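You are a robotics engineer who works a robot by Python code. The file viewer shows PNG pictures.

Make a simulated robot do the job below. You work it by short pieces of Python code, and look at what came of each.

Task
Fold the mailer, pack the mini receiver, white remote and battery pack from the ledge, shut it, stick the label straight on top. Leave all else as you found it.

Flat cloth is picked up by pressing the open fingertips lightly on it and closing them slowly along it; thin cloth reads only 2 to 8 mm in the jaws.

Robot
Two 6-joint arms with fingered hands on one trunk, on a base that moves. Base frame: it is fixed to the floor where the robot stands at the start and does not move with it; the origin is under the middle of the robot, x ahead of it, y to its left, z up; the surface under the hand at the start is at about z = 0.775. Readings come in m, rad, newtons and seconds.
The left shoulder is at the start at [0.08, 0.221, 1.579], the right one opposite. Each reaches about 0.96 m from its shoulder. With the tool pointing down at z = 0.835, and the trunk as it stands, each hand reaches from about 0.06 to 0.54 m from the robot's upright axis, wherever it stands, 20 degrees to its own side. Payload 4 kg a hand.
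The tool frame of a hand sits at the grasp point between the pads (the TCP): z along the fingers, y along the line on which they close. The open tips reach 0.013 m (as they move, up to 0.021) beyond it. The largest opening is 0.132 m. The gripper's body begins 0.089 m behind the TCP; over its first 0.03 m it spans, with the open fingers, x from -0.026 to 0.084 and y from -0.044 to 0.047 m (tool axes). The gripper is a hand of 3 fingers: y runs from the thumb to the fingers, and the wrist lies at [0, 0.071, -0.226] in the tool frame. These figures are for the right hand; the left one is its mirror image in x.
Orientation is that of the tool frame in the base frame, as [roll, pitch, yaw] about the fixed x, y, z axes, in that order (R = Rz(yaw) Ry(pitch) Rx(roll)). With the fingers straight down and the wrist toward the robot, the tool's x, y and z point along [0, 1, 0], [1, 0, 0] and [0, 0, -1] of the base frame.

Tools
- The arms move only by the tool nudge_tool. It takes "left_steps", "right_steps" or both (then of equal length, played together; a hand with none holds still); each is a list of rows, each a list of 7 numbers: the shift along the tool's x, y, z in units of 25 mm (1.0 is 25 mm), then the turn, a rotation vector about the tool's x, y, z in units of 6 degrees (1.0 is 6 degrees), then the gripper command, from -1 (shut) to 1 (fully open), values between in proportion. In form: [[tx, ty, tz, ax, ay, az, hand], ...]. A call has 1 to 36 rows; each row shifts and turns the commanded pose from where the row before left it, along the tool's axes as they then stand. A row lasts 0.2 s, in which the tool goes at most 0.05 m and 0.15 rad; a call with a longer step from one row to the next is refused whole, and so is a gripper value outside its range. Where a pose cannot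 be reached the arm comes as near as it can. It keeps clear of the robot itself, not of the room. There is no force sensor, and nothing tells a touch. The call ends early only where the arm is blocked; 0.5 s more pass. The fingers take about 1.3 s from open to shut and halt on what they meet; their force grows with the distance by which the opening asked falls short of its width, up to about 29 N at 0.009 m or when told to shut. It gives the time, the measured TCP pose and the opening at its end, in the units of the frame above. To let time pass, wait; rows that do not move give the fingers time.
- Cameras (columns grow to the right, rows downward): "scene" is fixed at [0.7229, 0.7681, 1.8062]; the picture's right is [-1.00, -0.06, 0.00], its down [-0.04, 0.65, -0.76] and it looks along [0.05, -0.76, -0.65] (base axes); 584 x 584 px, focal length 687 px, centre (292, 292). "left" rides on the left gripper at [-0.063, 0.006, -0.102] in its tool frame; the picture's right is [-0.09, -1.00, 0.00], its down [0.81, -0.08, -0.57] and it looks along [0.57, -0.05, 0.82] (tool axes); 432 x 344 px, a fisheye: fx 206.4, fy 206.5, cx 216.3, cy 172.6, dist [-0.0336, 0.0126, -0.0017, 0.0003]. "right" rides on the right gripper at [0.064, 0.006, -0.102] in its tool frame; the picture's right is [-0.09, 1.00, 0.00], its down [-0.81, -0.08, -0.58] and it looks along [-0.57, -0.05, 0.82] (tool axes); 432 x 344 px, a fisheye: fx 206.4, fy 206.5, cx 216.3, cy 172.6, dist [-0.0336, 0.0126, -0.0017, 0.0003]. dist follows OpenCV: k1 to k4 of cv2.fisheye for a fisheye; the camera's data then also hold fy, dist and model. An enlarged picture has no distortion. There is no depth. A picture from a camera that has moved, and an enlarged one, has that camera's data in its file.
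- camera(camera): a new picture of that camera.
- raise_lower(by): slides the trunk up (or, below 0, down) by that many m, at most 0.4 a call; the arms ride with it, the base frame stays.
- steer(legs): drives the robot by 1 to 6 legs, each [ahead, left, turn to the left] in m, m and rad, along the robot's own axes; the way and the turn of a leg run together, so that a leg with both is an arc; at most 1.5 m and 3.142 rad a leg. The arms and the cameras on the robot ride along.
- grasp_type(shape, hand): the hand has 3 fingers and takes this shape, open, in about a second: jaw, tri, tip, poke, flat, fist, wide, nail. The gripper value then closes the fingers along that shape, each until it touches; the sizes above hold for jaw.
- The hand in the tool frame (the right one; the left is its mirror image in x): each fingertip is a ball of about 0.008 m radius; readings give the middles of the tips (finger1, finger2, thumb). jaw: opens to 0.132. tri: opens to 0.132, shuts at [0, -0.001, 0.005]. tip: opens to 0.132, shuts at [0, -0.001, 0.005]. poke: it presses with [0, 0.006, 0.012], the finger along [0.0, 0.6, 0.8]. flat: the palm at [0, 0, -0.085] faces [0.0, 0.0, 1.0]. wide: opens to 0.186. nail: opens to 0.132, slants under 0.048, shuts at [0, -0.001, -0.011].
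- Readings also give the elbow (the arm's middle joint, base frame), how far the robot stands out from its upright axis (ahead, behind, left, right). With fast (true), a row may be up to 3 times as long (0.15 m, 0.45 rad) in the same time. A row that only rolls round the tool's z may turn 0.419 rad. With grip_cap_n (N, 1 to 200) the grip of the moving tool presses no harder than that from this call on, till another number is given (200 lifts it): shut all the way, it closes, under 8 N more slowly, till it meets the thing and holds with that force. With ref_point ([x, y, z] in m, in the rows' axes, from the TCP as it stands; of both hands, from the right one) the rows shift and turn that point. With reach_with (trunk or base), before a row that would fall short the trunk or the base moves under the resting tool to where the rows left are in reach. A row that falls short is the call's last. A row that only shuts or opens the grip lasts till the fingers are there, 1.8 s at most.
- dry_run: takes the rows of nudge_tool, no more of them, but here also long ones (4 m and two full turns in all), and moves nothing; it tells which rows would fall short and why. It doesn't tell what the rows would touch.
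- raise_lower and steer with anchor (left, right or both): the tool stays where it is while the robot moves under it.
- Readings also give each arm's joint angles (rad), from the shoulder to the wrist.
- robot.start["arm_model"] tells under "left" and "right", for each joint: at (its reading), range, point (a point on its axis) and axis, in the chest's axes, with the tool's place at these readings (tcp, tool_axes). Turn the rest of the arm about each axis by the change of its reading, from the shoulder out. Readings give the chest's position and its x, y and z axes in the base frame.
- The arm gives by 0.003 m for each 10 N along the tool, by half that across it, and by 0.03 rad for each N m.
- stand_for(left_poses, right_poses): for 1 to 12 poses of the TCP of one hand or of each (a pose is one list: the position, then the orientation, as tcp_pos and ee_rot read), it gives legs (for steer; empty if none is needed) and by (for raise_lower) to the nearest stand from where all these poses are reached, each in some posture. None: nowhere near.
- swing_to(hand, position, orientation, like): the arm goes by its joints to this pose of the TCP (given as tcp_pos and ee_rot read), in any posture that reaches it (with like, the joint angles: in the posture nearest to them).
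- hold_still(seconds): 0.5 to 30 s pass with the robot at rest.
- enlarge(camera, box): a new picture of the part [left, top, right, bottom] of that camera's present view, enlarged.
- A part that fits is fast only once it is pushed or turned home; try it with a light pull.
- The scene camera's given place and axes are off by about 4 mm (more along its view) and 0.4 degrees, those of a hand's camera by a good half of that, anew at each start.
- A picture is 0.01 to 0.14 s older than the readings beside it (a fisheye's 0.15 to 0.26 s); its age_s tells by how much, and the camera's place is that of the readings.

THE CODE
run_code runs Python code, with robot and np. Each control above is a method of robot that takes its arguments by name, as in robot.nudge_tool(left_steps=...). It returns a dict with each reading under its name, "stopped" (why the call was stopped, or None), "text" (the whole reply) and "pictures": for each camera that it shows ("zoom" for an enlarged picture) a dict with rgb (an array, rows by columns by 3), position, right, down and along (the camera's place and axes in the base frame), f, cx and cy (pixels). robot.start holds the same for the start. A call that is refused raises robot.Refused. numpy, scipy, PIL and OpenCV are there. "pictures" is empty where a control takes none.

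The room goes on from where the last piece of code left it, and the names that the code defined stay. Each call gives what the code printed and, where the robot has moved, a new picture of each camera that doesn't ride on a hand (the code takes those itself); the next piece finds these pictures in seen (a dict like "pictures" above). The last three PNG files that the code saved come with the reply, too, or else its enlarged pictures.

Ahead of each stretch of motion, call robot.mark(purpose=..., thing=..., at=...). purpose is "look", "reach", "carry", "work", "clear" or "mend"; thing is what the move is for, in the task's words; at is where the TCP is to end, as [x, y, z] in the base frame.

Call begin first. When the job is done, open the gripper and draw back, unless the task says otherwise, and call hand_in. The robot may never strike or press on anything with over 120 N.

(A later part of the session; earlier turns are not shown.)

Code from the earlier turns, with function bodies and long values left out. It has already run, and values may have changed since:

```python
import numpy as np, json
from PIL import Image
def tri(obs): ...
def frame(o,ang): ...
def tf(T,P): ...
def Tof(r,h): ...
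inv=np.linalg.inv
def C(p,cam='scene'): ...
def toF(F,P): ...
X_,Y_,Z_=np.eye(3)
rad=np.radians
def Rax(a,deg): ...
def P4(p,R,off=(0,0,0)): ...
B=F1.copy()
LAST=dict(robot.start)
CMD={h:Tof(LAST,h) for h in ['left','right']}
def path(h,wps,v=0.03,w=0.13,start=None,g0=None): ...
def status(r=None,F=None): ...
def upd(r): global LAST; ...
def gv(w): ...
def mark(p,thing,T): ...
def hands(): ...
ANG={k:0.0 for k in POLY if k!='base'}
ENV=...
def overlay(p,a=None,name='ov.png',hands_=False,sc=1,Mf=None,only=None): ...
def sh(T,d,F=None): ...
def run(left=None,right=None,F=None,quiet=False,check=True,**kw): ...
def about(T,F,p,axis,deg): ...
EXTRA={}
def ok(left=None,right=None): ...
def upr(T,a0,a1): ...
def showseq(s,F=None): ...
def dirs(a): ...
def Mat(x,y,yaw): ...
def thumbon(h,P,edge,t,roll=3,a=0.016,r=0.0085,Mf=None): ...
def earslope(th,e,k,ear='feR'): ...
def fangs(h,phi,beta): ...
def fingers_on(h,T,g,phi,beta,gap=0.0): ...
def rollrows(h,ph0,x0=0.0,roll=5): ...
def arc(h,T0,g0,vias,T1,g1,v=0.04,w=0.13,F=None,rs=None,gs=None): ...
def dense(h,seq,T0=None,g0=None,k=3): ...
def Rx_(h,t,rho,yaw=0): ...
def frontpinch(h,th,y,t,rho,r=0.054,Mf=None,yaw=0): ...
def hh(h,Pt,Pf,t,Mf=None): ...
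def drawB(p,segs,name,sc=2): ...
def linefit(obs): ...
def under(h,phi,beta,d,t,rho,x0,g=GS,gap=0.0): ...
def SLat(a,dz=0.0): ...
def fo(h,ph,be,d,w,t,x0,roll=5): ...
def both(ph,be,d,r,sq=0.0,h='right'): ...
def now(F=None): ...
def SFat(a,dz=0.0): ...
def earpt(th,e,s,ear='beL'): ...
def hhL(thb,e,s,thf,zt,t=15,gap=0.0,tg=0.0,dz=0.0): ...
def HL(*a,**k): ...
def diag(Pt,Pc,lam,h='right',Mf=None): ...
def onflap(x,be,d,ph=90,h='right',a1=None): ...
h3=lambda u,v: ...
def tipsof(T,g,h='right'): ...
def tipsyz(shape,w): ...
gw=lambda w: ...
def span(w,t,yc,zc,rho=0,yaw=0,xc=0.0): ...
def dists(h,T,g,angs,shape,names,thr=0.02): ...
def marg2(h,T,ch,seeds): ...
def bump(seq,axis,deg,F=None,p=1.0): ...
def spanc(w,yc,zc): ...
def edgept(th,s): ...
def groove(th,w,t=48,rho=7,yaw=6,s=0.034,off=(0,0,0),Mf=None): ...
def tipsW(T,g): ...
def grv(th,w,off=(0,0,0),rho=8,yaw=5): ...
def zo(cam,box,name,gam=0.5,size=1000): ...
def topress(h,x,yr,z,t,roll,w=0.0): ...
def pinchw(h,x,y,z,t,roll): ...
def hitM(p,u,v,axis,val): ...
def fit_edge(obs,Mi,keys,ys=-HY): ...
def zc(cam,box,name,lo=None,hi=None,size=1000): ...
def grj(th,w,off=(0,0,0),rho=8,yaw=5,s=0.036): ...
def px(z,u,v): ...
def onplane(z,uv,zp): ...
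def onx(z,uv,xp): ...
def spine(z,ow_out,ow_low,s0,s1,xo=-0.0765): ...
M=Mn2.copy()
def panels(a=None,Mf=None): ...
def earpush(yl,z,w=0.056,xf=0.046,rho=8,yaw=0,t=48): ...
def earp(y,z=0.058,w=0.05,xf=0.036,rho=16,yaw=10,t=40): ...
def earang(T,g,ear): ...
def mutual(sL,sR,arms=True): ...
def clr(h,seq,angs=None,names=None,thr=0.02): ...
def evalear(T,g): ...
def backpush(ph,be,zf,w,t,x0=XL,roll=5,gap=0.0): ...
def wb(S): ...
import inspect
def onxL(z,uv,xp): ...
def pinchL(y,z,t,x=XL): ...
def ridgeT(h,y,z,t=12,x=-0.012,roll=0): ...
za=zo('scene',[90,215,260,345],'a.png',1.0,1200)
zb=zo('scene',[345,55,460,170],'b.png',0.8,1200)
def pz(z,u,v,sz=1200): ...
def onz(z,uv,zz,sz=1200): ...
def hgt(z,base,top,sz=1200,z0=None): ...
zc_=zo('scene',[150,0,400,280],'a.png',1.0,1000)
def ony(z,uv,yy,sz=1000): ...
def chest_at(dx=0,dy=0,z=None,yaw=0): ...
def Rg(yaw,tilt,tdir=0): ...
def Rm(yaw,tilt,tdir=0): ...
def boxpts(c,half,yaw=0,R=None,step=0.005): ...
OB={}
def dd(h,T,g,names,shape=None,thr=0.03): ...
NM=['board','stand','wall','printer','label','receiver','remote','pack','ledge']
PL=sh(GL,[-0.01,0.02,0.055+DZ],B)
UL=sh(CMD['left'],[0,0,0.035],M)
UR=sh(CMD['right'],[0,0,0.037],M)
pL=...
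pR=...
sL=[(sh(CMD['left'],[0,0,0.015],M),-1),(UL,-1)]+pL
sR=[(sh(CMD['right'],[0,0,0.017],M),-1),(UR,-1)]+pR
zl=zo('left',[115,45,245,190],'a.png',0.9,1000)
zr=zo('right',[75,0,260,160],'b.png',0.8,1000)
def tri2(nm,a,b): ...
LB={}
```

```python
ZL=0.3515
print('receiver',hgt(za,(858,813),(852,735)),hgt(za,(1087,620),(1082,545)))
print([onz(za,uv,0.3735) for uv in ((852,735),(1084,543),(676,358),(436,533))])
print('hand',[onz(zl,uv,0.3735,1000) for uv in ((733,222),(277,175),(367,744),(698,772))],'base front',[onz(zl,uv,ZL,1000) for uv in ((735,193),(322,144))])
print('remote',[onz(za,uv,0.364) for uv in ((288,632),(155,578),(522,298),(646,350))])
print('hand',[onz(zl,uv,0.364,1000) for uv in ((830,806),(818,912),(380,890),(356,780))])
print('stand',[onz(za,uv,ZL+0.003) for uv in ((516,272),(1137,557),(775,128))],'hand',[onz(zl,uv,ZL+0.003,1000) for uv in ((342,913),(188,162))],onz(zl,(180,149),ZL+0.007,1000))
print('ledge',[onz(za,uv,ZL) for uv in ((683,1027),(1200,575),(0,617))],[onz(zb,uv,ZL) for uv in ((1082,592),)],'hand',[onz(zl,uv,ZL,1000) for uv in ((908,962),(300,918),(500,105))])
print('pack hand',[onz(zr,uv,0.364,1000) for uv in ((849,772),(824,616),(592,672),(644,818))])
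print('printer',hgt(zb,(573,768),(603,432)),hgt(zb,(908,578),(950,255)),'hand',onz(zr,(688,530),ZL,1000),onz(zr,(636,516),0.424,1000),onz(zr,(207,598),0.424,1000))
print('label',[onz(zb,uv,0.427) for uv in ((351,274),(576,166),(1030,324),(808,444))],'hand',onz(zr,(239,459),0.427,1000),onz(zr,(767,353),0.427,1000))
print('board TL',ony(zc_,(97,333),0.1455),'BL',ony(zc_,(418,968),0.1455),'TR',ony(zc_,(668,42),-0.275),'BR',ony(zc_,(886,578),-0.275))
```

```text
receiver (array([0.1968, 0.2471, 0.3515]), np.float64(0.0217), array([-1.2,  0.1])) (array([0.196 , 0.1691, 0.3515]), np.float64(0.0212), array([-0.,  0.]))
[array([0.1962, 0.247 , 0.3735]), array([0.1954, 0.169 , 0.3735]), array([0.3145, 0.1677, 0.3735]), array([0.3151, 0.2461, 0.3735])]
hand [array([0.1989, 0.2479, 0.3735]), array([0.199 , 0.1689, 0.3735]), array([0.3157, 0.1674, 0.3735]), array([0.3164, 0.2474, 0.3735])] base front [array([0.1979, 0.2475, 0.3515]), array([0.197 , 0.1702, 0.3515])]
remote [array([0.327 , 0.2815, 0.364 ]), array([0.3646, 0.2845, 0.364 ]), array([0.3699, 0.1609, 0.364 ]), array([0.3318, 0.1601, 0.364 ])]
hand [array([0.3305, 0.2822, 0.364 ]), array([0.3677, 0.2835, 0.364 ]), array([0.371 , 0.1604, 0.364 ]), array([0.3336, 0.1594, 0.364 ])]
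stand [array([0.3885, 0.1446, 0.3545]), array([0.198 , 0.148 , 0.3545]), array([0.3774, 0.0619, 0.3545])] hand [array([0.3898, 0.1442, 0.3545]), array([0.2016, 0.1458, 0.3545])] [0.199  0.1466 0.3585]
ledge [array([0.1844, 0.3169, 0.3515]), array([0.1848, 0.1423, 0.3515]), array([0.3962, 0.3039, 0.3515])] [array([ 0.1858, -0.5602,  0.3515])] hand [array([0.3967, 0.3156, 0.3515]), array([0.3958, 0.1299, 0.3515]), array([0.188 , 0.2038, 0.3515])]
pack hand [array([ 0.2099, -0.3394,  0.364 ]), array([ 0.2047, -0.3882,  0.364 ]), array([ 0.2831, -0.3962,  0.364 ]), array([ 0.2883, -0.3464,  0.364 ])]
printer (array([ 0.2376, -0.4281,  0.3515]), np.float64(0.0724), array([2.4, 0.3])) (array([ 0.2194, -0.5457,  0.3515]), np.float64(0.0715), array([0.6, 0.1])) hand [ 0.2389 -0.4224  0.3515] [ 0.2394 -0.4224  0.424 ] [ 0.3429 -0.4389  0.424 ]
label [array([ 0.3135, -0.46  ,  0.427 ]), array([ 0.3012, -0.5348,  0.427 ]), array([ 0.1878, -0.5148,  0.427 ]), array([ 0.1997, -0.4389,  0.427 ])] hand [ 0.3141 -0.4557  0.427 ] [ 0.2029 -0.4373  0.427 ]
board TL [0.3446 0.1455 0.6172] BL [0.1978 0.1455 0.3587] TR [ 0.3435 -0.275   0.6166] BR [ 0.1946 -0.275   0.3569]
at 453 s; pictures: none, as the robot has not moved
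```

```python
lean=np.degrees(np.arctan2(0.1468,0.2585));Lb_=np.hypot(0.1468,0.2585)
OB['board']=boxpts([0.2712+0.002,-0.0645,0.488-0.001],[0.0025,0.2105,Lb_/2],R=Rax(Y_,lean),step=0.006)
OB['stand']=np.r_[boxpts([0.294,-0.0645,0.353],[0.096,0.2105,0.0015],step=0.008),boxpts([0.345,-0.0645,0.415],[0.03,0.127,0.06],step=0.01)]
OB['wall']=boxpts([0.397,-0.1,0.5],[0.001,0.6,0.3],step=0.012)
OB['printer']=boxpts([0.2895,-0.492,0.388],[0.061,0.061,0.0365],yaw=-8.8)
OB['label']=boxpts([0.2505,-0.486,0.4275],[0.0575,0.0385,0.0005],yaw=-9.5)
OB['receiver']=boxpts([0.2565,0.208,0.3625],[0.059,0.0395,0.011],yaw=-0.5)
OB['remote']=boxpts([0.3498,0.2215,0.358],[0.0188,0.0617,0.0063],yaw=2)
OB['pack']=boxpts([0.2465,-0.3675,0.3578],[0.0393,0.0248,0.006],yaw=-5.6)
EXTRA.update(OB)
ENV['ledge']=boxpts([0.2905,-0.1217,0.3405],[0.106,0.4385,0.011],step=0.008)
GL=B@P4([0.2565,0.2285,0.371],Rg(-90.5,6));GP=B@P4([0.2465,-0.3675,0.3695],Rg(169,0))
for cz in (1.44,1.46):
    for nm,h,T,sd in (('rec','left',GL,LAST['left_joint angles']),('pack','right',GP,LAST['right_joint angles']),('rem','left',B@P4([0.3125,0.2135,0.369],Rg(-154,0)),[0.2,1,0,0.7,0,-1,-2.8]),('rem t3','left',B@P4([0.3125,0.2135,0.369],Rg(-154,3,0)),[0.2,1,0,0.7,0,-1,-2.8])):
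        b=marg2(h,T,chest_at(0,0,cz),[np.array(sd)]);print(cz,nm,b[0].round(3),b[2].round(2))
for w in (0.132,0.08): print(dd('left',GL,gv(w),NM))
for w in (0.095,0.08): print(dd('right',GP,gv(w),NM))
print('after trunk drop',dd('left',sh(Tof(LAST,'left'),[0,0,-0.07],B),1,NM,thr=0.05),dd('right',sh(Tof(LAST,'right'),[0,0,-0.07],B),gv(0.095),NM,thr=0.05))
```

```text
1.44 rec 0.399 [ 0.11  1.17  0.    0.62 -0.68 -1.59 -1.73]
1.44 pack 0.04 [-0.01  0.93  0.    1.11 -0.13 -1.36 -2.96]
1.44 rem -0.023 [ 0.14  1.38  0.    0.22 -0.26 -0.9  -2.73]
1.44 rem t3 0.233 [ 0.14  1.22  0.    0.49 -0.23 -1.01 -2.77]
1.46 rec 0.366 [ 0.11  1.15  0.    0.59 -0.68 -1.56 -1.71]
1.46 pack 0.045 [-0.01  0.9   0.    1.1  -0.13 -1.32 -2.96]
1.46 rem -0.035 [ 0.14  1.36  0.    0.22 -0.27 -0.86 -2.72]
1.46 rem t3 0.212 [ 0.14  1.22  0.    0.44 -0.24 -0.95 -2.75]
{'board': ('f2', np.float64(17.8)), 'stand': ('ftip', np.float64(5.4)), 'receiver': ('ftip', np.float64(1.0)), 'ledge': ('ftip', np.float64(5.6))}
{'board': ('f1', np.float64(14.7)), 'stand': ('nail', np.float64(26.5)), 'receiver': ('ftip', np.float64(-7.6)), 'ledge': ('nail', np.float64(3.7))}
{'pack': ('ftip', np.float64(7.0)), 'ledge': ('nail', np.float64(4.9))}
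{'pack': ('ftip', np.float64(-0.1)), 'ledge': ('nail', np.float64(3.8))}
after trunk drop {'board': ('nail', np.float64(27.6)), 'receiver': ('ftip', np.float64(47.1))} {}
at 453 s; pictures: none, as the robot has not moved
```

```python
for d in (0.05,0.08,0.10): print(dd('left',sh(Tof(LAST,'left'),[0,0,-d],B),1,NM,thr=0.04),dd('right',sh(Tof(LAST,'right'),[0,0,-d],B),gv(0.095),NM,thr=0.04))
zc0=LAST['chest position'][2]
mark('reach','mini receiver and battery pack',GL)
r=upd(robot.raise_lower(by=-0.10))
dz=LAST['chest position'][2]-zc0;print(dz)
for h in CMD: CMD[h]=sh(CMD[h],[0,0,-0.10],B)
status()
zl2=zo('left',[60,30,300,260],'a.png',0.9,1000)
zr2=zo('right',[110,40,300,230],'b.png',0.8,1000)
```

```text
{'board': ('nail', np.float64(27.4))} {}
{'board': ('nail', np.float64(27.7)), 'receiver': ('ftip', np.float64(37.1))} {}
{'board': ('nail', np.float64(27.6)), 'receiver': ('ftip', np.float64(17.1)), 'ledge': ('ftip', np.float64(39.3))} {'pack': ('nail', np.float64(24.4)), 'ledge': ('nail', np.float64(36.6))}
-0.10000000000000009
left tcp [0.2325 0.2576 0.405 ] meas-cmd(mm) [-0.5 -5.4  3.5] ang 0.40 w 0.1311 tips [[0.2205, 0.1833, 0.3988], [0.2448, 0.1832, 0.4007], [0.2331, 0.3321, 0.4007]]
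right tcp [ 0.2259 -0.3445  0.4014] meas-cmd(mm) [-0.1 -0.5  1.4] ang 0.13 w 0.0951 tips [[0.1695, -0.3454, 0.3957], [0.1745, -0.3214, 0.3961], [0.2811, -0.3565, 0.3978]]
stopped None clock 454.5
at 454 s; pictures: scene, a.png, b.png
```

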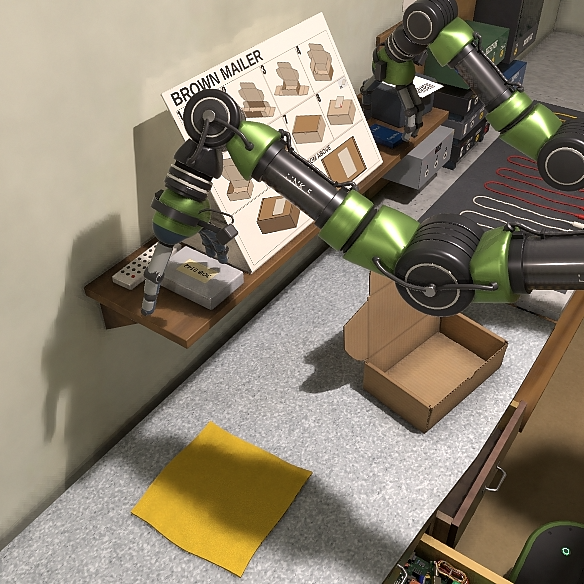

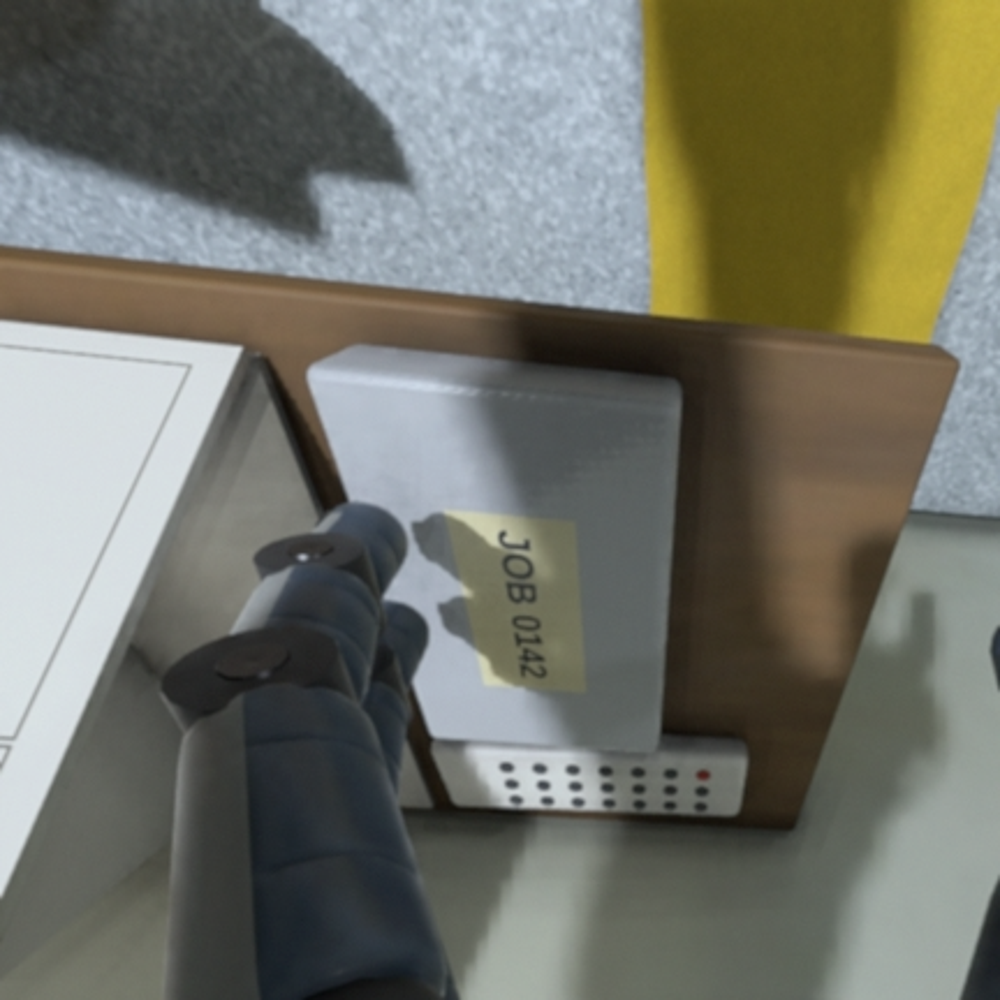

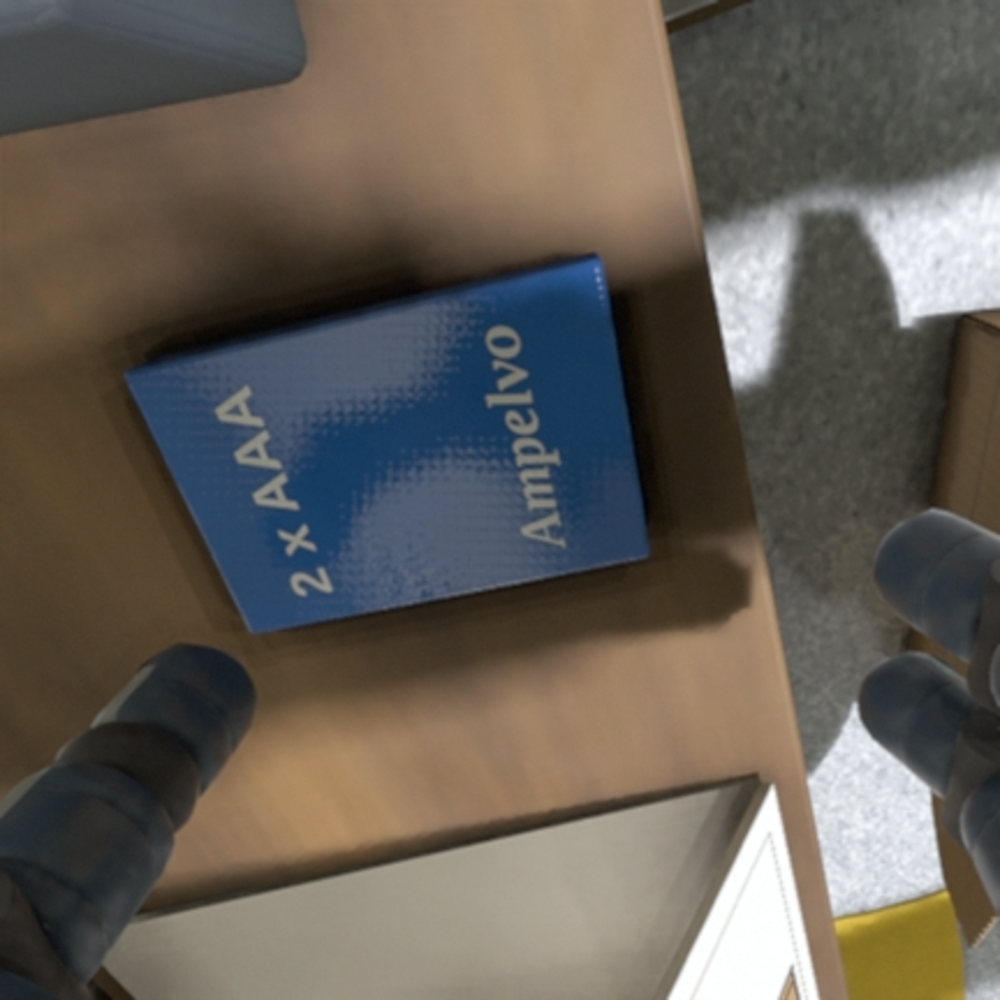

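```python
for nm,u1,u2 in (('sticker fl',(597,380),(576,521)),('sticker bl',(599,661),(587,693)),('sticker br',(455,646),(484,686)),('red',(763,828),(703,775)),('frame',(118,170),(190,366)),('board corner',(180,149),(243,347))):
    tri2(nm,(zl,u1,1000),(zl2,u2,1000))
for nm,u1,u2 in (('pack fl',(849,772),(650,558)),('pack fr',(824,616),(602,260)),('pack br',(592,672),(126,378)),('pack bl',(644,818),(249,634)),('board',(920,912),(773,785))):
    tri2(nm,(zr,u1,1000),(zr2,u2,1000))
print([onz(zr2,uv,0.364,1000) for uv in ((650,558),(602,260),(126,378),(249,634))])
print([onz(zl2,uv,0.3735,1000) for uv in ((681,402),(306,372),(432,740),(658,752))])
```

```text
sticker fl [0.227  0.2244 0.3757] [0.5 0.5]
sticker bl [0.2864 0.2243 0.3765] [0.4 0.4]
sticker br [0.285  0.1927 0.3778] [0.5 0.5]
red [0.3361 0.2656 0.3682] [0.4 0.4]
frame [0.2028 0.137  0.3635] [0.3 0.3]
board corner [0.1995 0.1461 0.3571] [0.3 0.3]
pack fl [ 0.2098 -0.337   0.3549] [0.2 0.2]
pack fr [ 0.2045 -0.3871  0.3451] [0.1 0.1]
pack br [ 0.2852 -0.3958  0.3574] [0.2 0.2]
pack bl [ 0.2917 -0.3448  0.3549] [0.6 0.6]
board [ 0.1961 -0.2695  0.3503] [0.1 0.1]
[array([ 0.2093, -0.341 ,  0.364 ]), array([ 0.2044, -0.389 ,  0.364 ]), array([ 0.2816, -0.3959,  0.364 ]), array([ 0.2867, -0.3489,  0.364 ])]
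[array([0.1976, 0.249 , 0.3735]), array([0.199 , 0.1695, 0.3735]), array([0.3184, 0.1681, 0.3735]), array([0.3172, 0.2481, 0.3735])]
at 454 s; pictures: none, as the robot has not moved
```

```python
bL=np.array([0.0005,0.0048,-0.003]);bR=np.array([0,0.0004,-0.0015])
GL=B@P4([0.257,0.229,0.372],Rg(-90.5,6));GP=B@P4([0.2475,-0.368,0.367],Rg(169.5,0))
sL=path('left',[(sh(GL,bL+[-0.003,0.001,0.022],B),1,0.016),(sh(GL,bL,B),1,0.008)])
sR=path('right',[(sh(GP,bR+[0,0,0.02],B),gv(0.095),0.014),(sh(GP,bR,B),gv(0.094),0.007)])
print(len(sL),len(sR),[dd('left',sh(T,-bL,B),g,NM,thr=0.012) for T,g in sL])
r=run(left=sL,right=sR)
Lp,Rp=hands();Lp=C(Lp,'left');Rp=C(Rp,'right')
Image.fromarray(Lp['rgb']).resize((1080,860),Image.BICUBIC).save('l.png');Image.fromarray(Rp['rgb']).resize((1080,860),Image.BICUBIC).save('r.png')
z_=zo('scene',[130,190,270,330],'a.png',0.9)
```

```text
6 6 [{}, {'board': ('nail', np.float64(11.7)), 'receiver': ('ftip', np.float64(10.1))}, {'board': ('f2', np.float64(10.9)), 'receiver': ('ftip', np.float64(11.0))}, {'receiver': ('ftip', np.float64(6.6))}, {'receiver': ('ftip', np.float64(3.8))}, {'stand': ('ftip', np.float64(6.5)), 'receiver': ('ftip', np.float64(1.0)), 'ledge': ('ftip', np.float64(6.6))}]
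left tcp [0.2572 0.2296 0.3722] meas-cmd(mm) [-0.3 -4.2  3.2] ang 0.48 w 0.1311 tips [[0.2453, 0.1553, 0.366], [0.2695, 0.1552, 0.3679], [0.2579, 0.3041, 0.3679]]
right tcp [ 0.2471 -0.3686  0.3678] meas-cmd(mm) [-0.4 -1.   2.3] ang 0.21 w 0.094 tips [[0.1899, -0.3703, 0.362], [0.1951, -0.3469, 0.3624], [0.3026, -0.3795, 0.3639]]
stopped None clock 457.1
chest tilt [-0.0043 -0.0003]
at 457 s; pictures: scene, l.png, r.png, a.png
```

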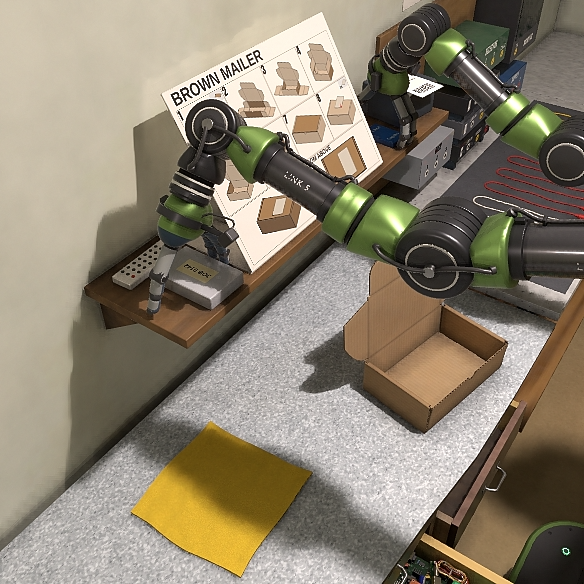

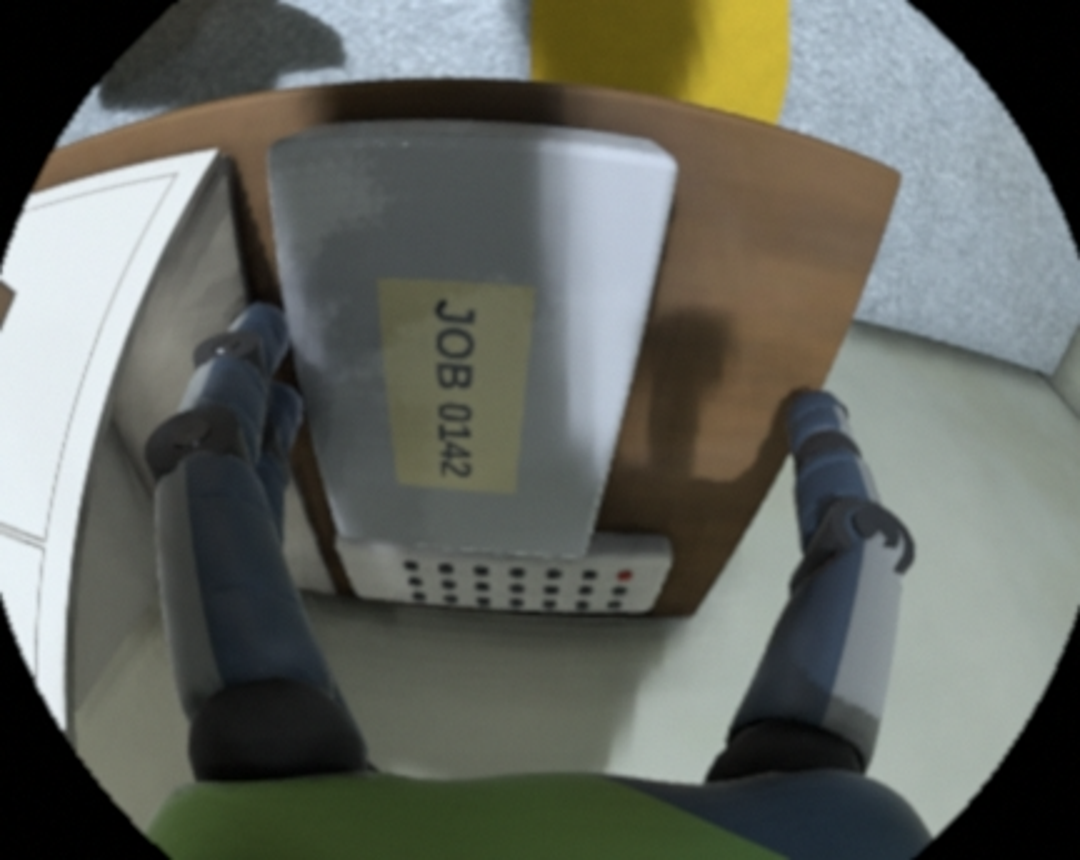

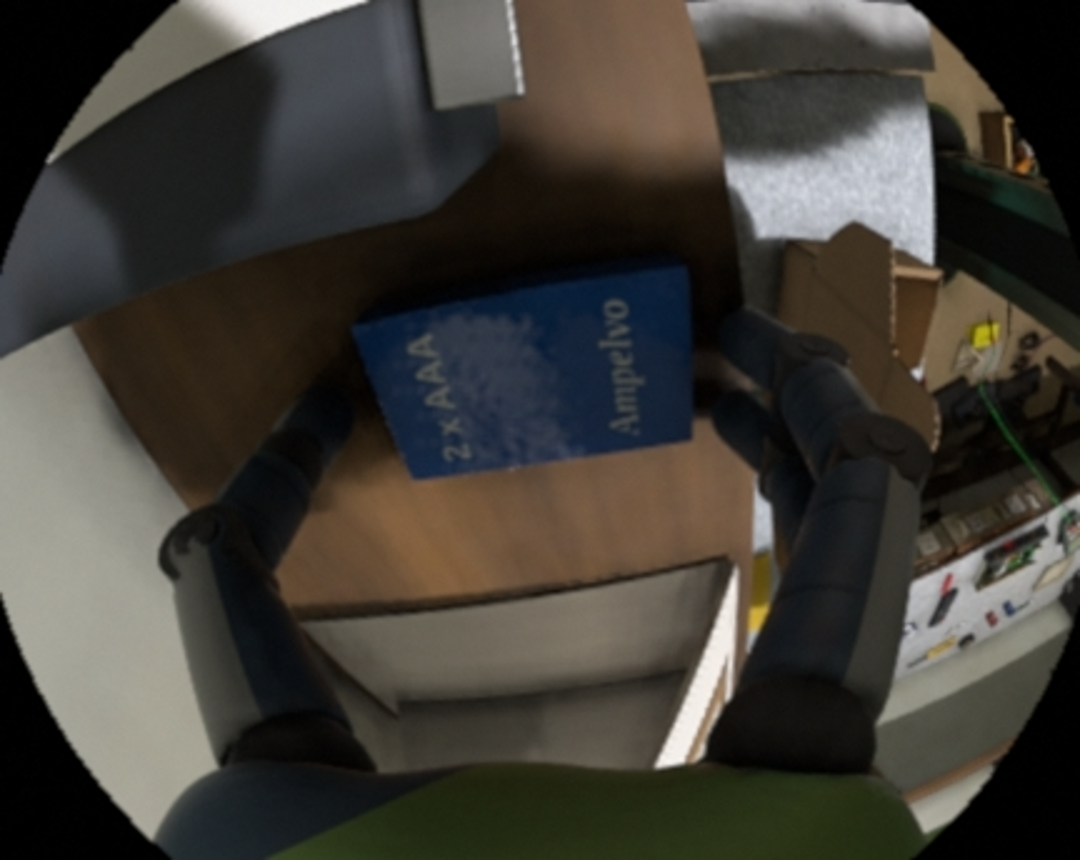

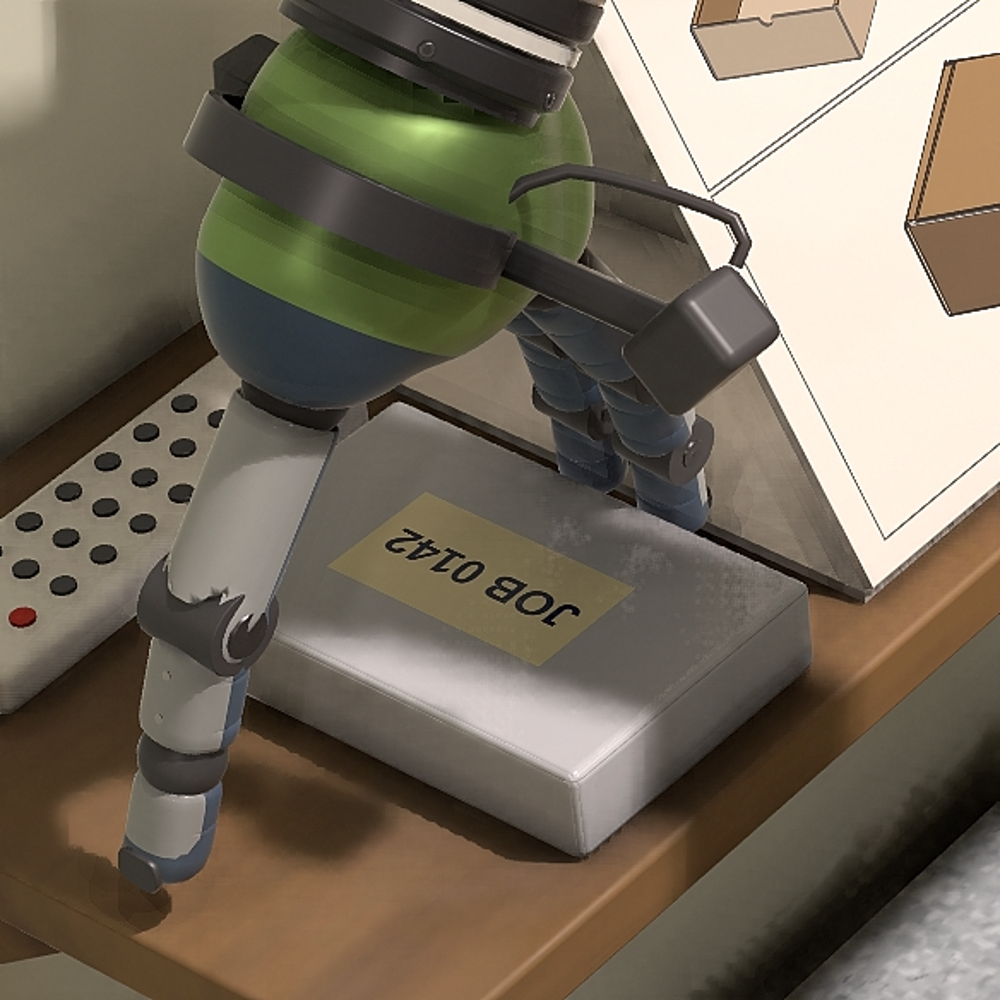

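```python
zr3=zo('right',[130,80,310,220],'b.png',0.5,1000)
z_=zo('scene',[365,105,425,165],'a.png',0.7)
```

```text
at 457 s; pictures: b.png, a.png
```

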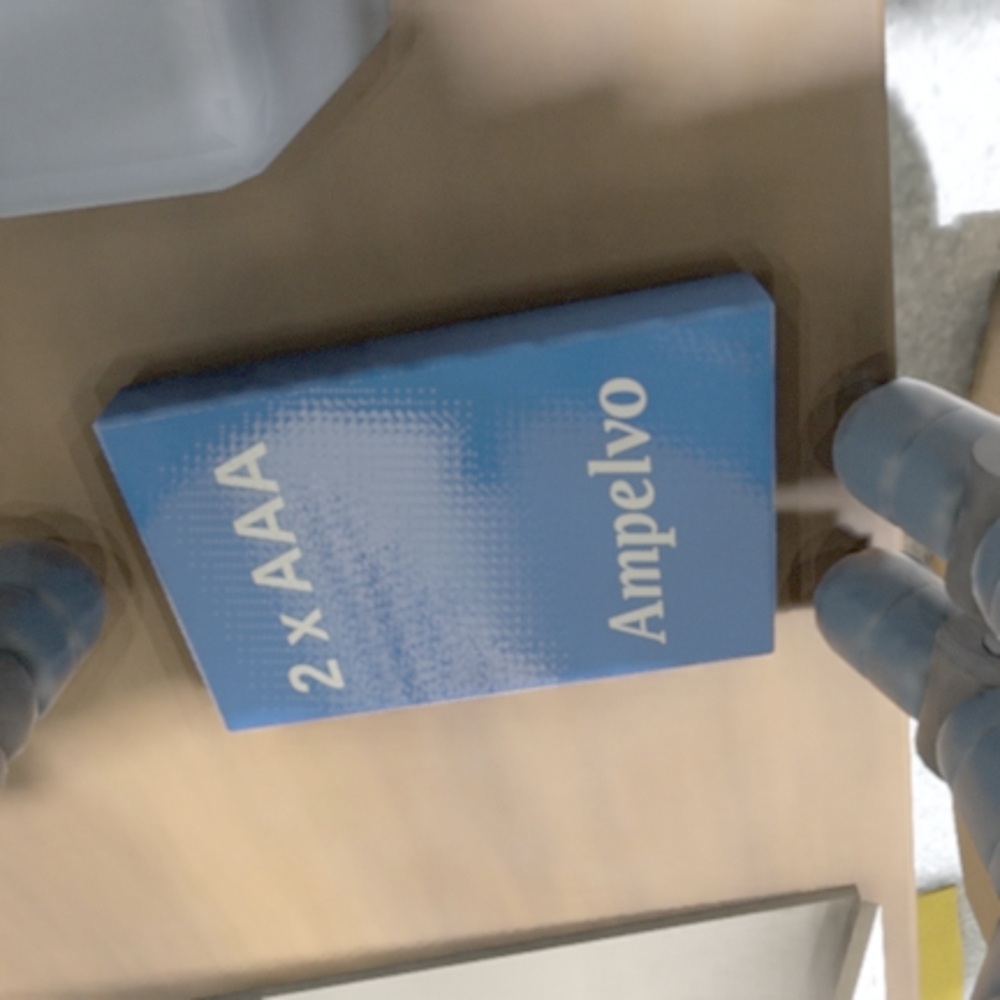

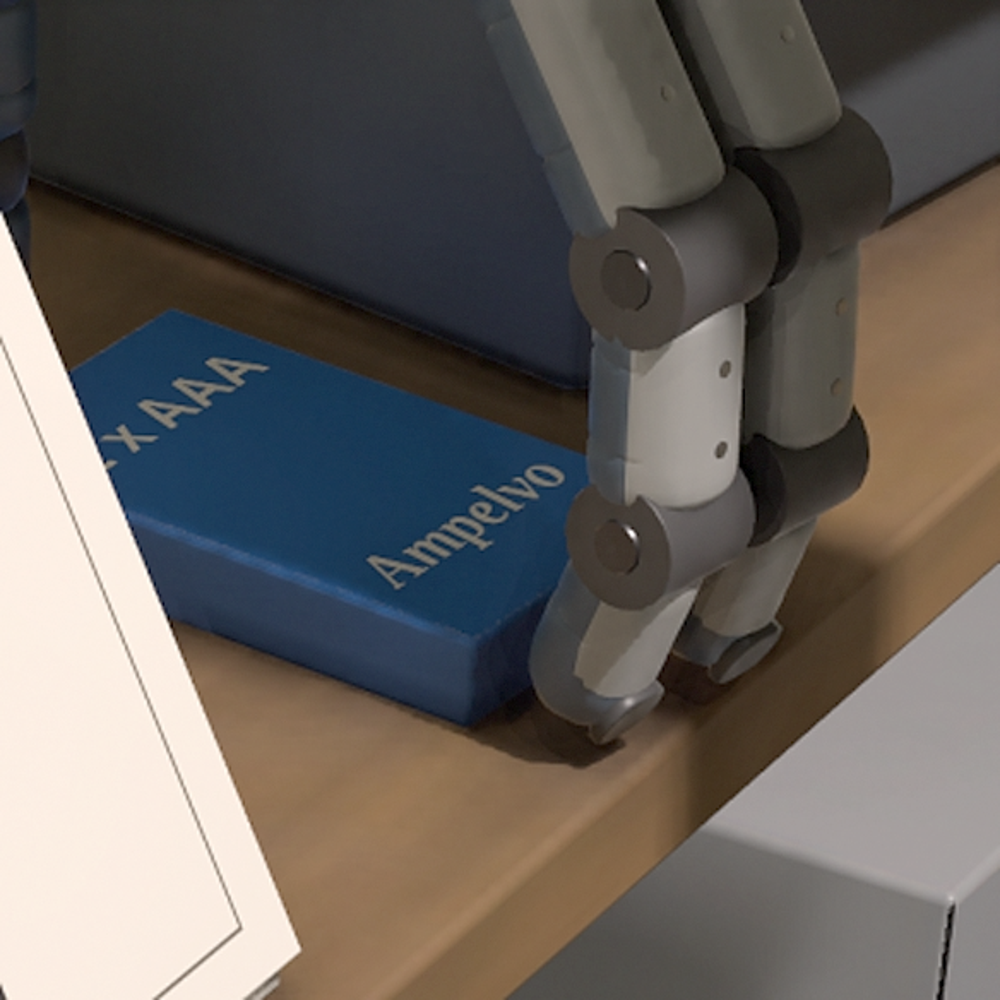

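```python
TR1=sh(about(CMD['right'],B,[0.192,-0.36,0.362],Y_,1.1),[0.0005,0.002,-0.0005],B);TL1=CMD['left']
sR=[(TR1,gv(0.088)),(TR1,gv(0.08)),(TR1,gv(0.072)),(TR1,-1),(TR1,-1),(TR1,-1),(TR1,-1)]
sL=[(TL1,gv(w)) for w in (0.12,0.108,0.096,0.084,0.072)]+[(TL1,-1)]*2
mark('reach','mini receiver and battery pack',GL)
r=run(left=sL,right=sR,grip_cap_n=14)
Lp,Rp=hands();Lp=C(Lp,'left');Rp=C(Rp,'right')
Image.fromarray(Lp['rgb']).resize((864,688),Image.BICUBIC).save('l.png');Image.fromarray(Rp['rgb']).resize((864,688),Image.BICUBIC).save('r.png')
z_=zo('scene',[365,105,425,165],'a.png',0.7,700)
```

```text
left tcp [0.2574 0.2296 0.3718] meas-cmd(mm) [-0.1 -4.2  2.8] ang 0.38 w 0.0736 tips [[0.2458, 0.1832, 0.3653], [0.2703, 0.1828, 0.3682], [0.2587, 0.2747, 0.3682]]
right tcp [ 0.2493 -0.3669  0.3658] meas-cmd(mm) [ 1.2 -1.3  1.9] ang 0.19 w 0.0745 tips [[0.2019, -0.3703, 0.3618], [0.2045, -0.3465, 0.3616], [0.2936, -0.375, 0.3608]]
stopped None clock 460.0
chest tilt [-0.0045 -0.0003]
at 460 s; pictures: scene, l.png, r.png, a.png
```

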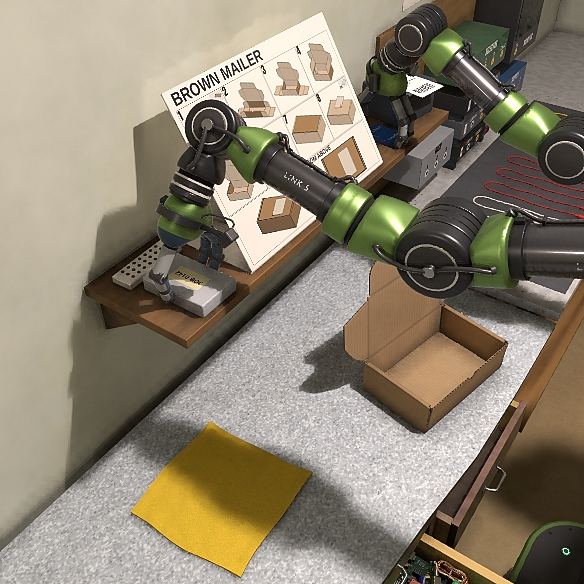

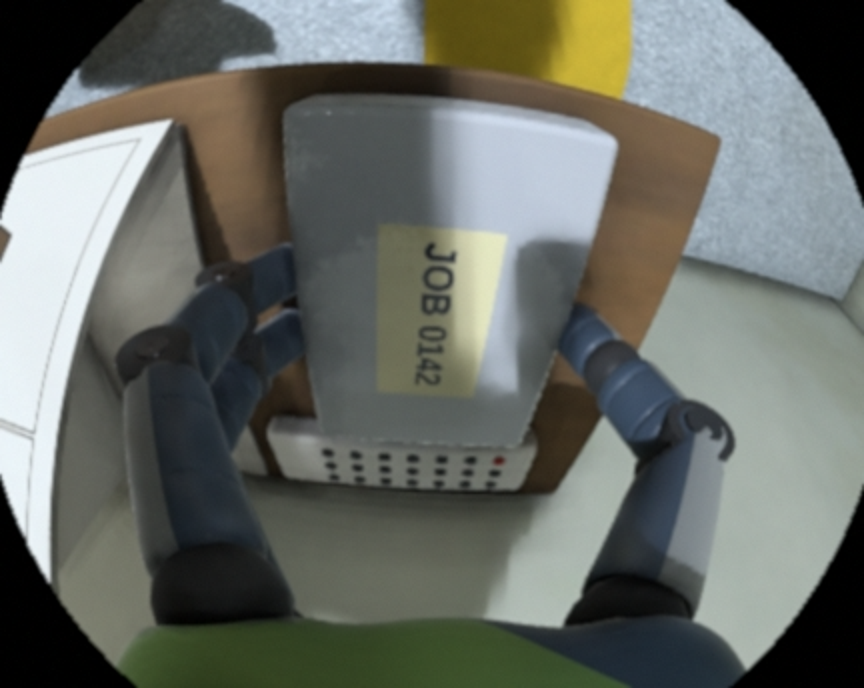

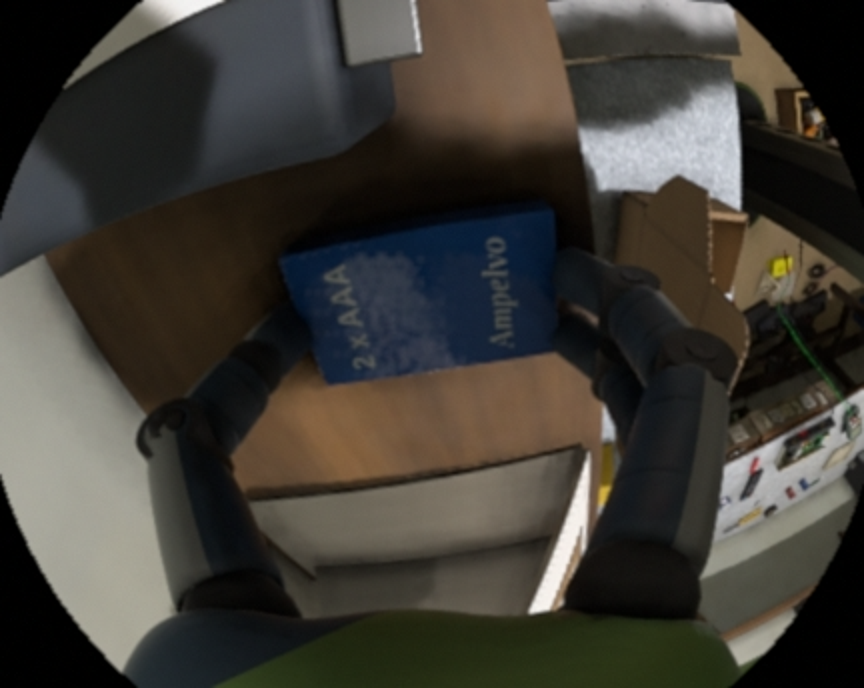

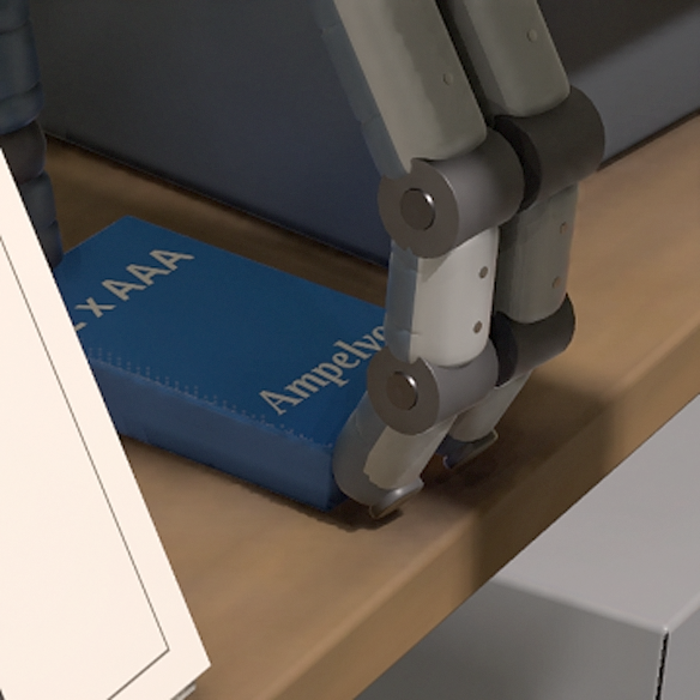

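```python
TLg=Tof(LAST,'left');TRg=Tof(LAST,'right')
zs=zo('scene',[335,270,515,450],'a.png',0.8,1200)
ANG.update(outL=90,spL=88,inL=92,outR=90,spR=88,inR=92,back=86,front=86.7)
overlay(zs,None,'b.png',sc=2)
print(zs['rgb'].shape)
```

```text
(584, 584, 3)
at 460 s; pictures: a.png, b.png
```

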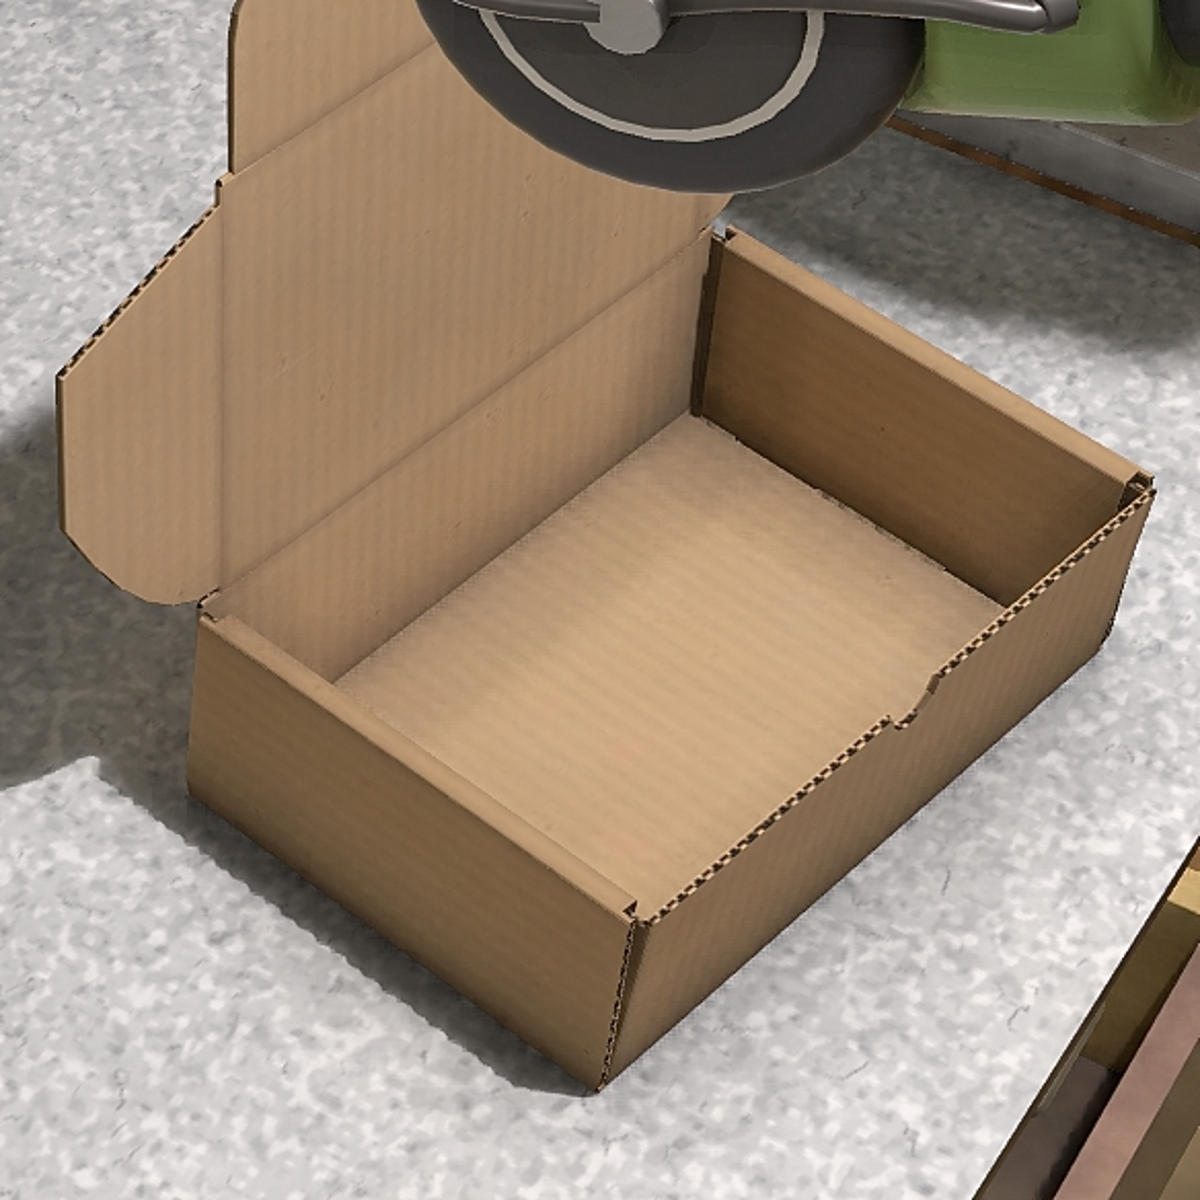

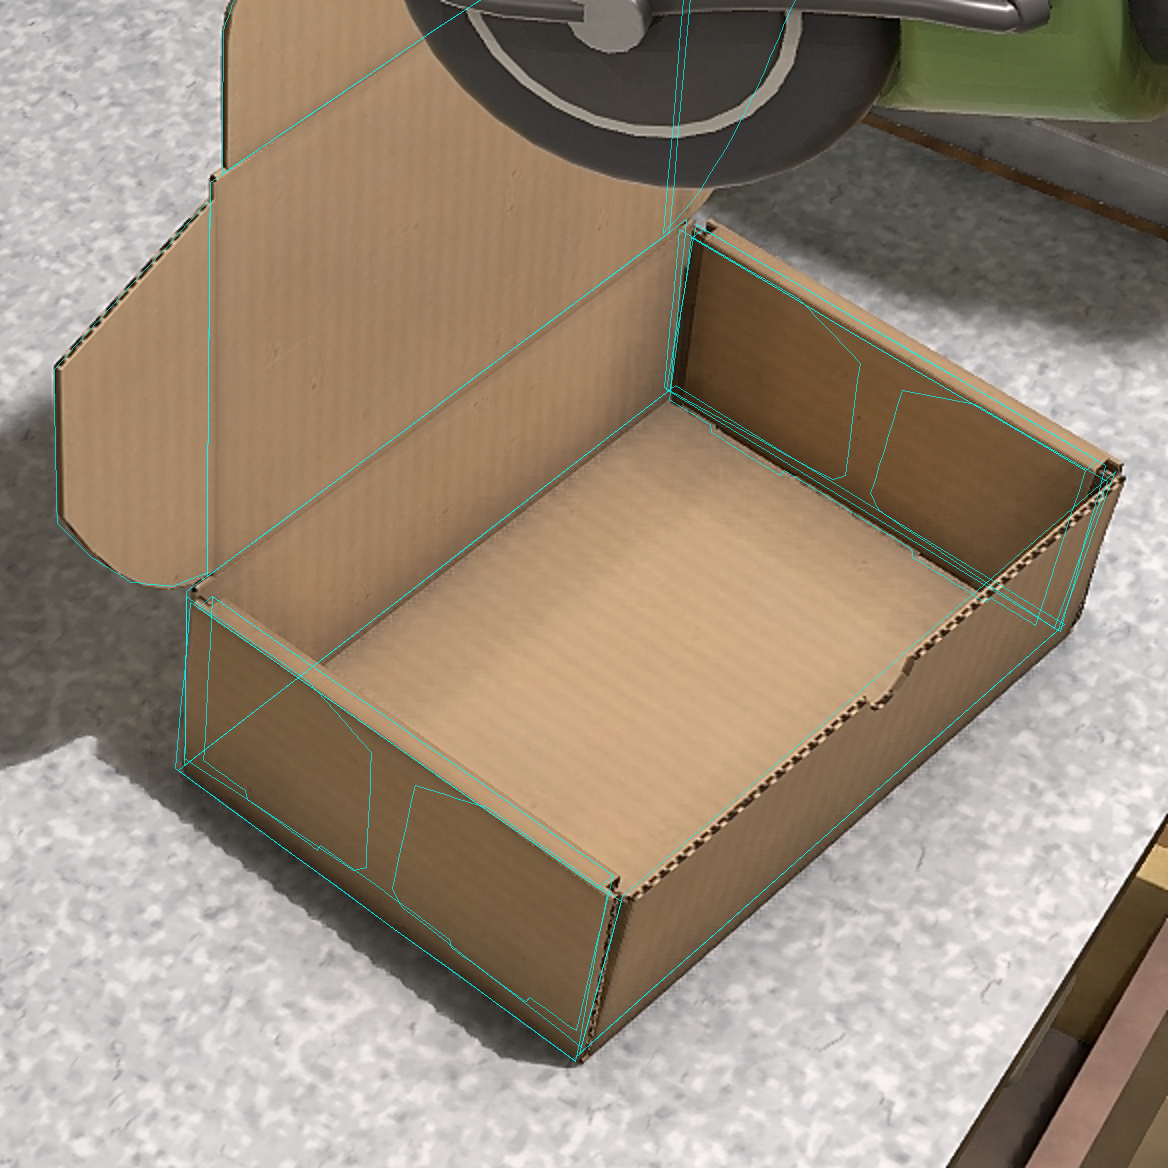

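```python
M=M@frame([-0.002,-0.0005],rad(-0.3))@P4([0,0,0],np.eye(3)) if False else M
Mn=M@P4([-0.002,-0.0005,0],Rax(Z_,-0.3));M=Mn
def boxM(c,half,yaw=0,step=0.005): return tf(M@inv(B),boxpts(c,half,yaw,step=step))
for yr in (0.038,0.042):
    EXTRA['recM']=boxM([0.008,yr,0.0125],[0.059,0.0395,0.011])
    T=M@P4([0.008,yr,0.0225],Rg(-90,6))
    print('rec',yr,[dists('left',T,gv(w),None,None,['inL','spL','front','lid','back'],0.012) for w in (0.076,0.088)])
    for ym in (-0.045,-0.05):
        T=M@P4([-0.005,ym,0.018],Rg(-90,2))
        print('  rem',ym,[(dd('left',T,gv(w),['recM']),dists('left',T,gv(w),None,None,['inR','spR','front','lid','back'],0.012)) for w in (0.035,0.046)])
```

```text
rec 0.038 [{'t1-inL': 6, 't1-spL': 6, 't2-inL': 8, 't2-spL': 8}, {'t1-inL': 5, 't1-spL': 5, 't2-inL': 6, 't2-spL': 6}]
  rem -0.045 [({'recM': ('t2', np.float64(1.2))}, {'f1A-inR': 12, 'f1B-inR': 12}), ({'recM': ('ttip', np.float64(-2.6))}, {'f1A-inR': 10, 'f1B-inR': 10, 'f2A-inR': 11, 'f2B-inR': 11})]
  rem -0.05 [({'recM': ('t2', np.float64(4.4))}, {'f1A-inR': 7, 'f1B-inR': 7, 'f2A-inR': 8, 'f2B-inR': 8, 'f1A-spR': 11, 'f1B-spR': 11}), ({'recM': ('ttip', np.float64(1.8))}, {'f1A-inR': 5, 'f1B-inR': 5, 'f2A-inR': 6, 'f2B-inR': 6, 'f1A-spR': 9, 'f1B-spR': 9, 'f2A-spR': 10, 'f2B-spR': 11})]
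rec 0.042 [{'t1-inL': 2, 't1-spL': 2, 't2-inL': 4, 't2-spL': 4}, {'t1-inL': 1, 't1-spL': 1, 't2-inL': 2, 't2-spL': 2, 'ttip-inL': 10}]
  rem -0.045 [({'recM': ('t2', np.float64(3.6))}, {'f1A-inR': 12, 'f1B-inR': 12}), ({'recM': ('ttip', np.float64(0.9))}, {'f1A-inR': 10, 'f1B-inR': 10, 'f2A-inR': 11, 'f2B-inR': 11})]
  rem -0.05 [({'recM': ('t2', np.float64(7.6))}, {'f1A-inR': 7, 'f1B-inR': 7, 'f2A-inR': 8, 'f2B-inR': 8, 'f1A-spR': 11, 'f1B-spR': 11}), ({'recM': ('t2', np.float64(4.5))}, {'f1A-inR': 5, 'f1B-inR': 5, 'f2A-inR': 6, 'f2B-inR': 6, 'f1A-spR': 9, 'f1B-spR': 9, 'f2A-spR': 10, 'f2B-spR': 11})]
at 460 s; pictures: none, as the robot has not moved
```

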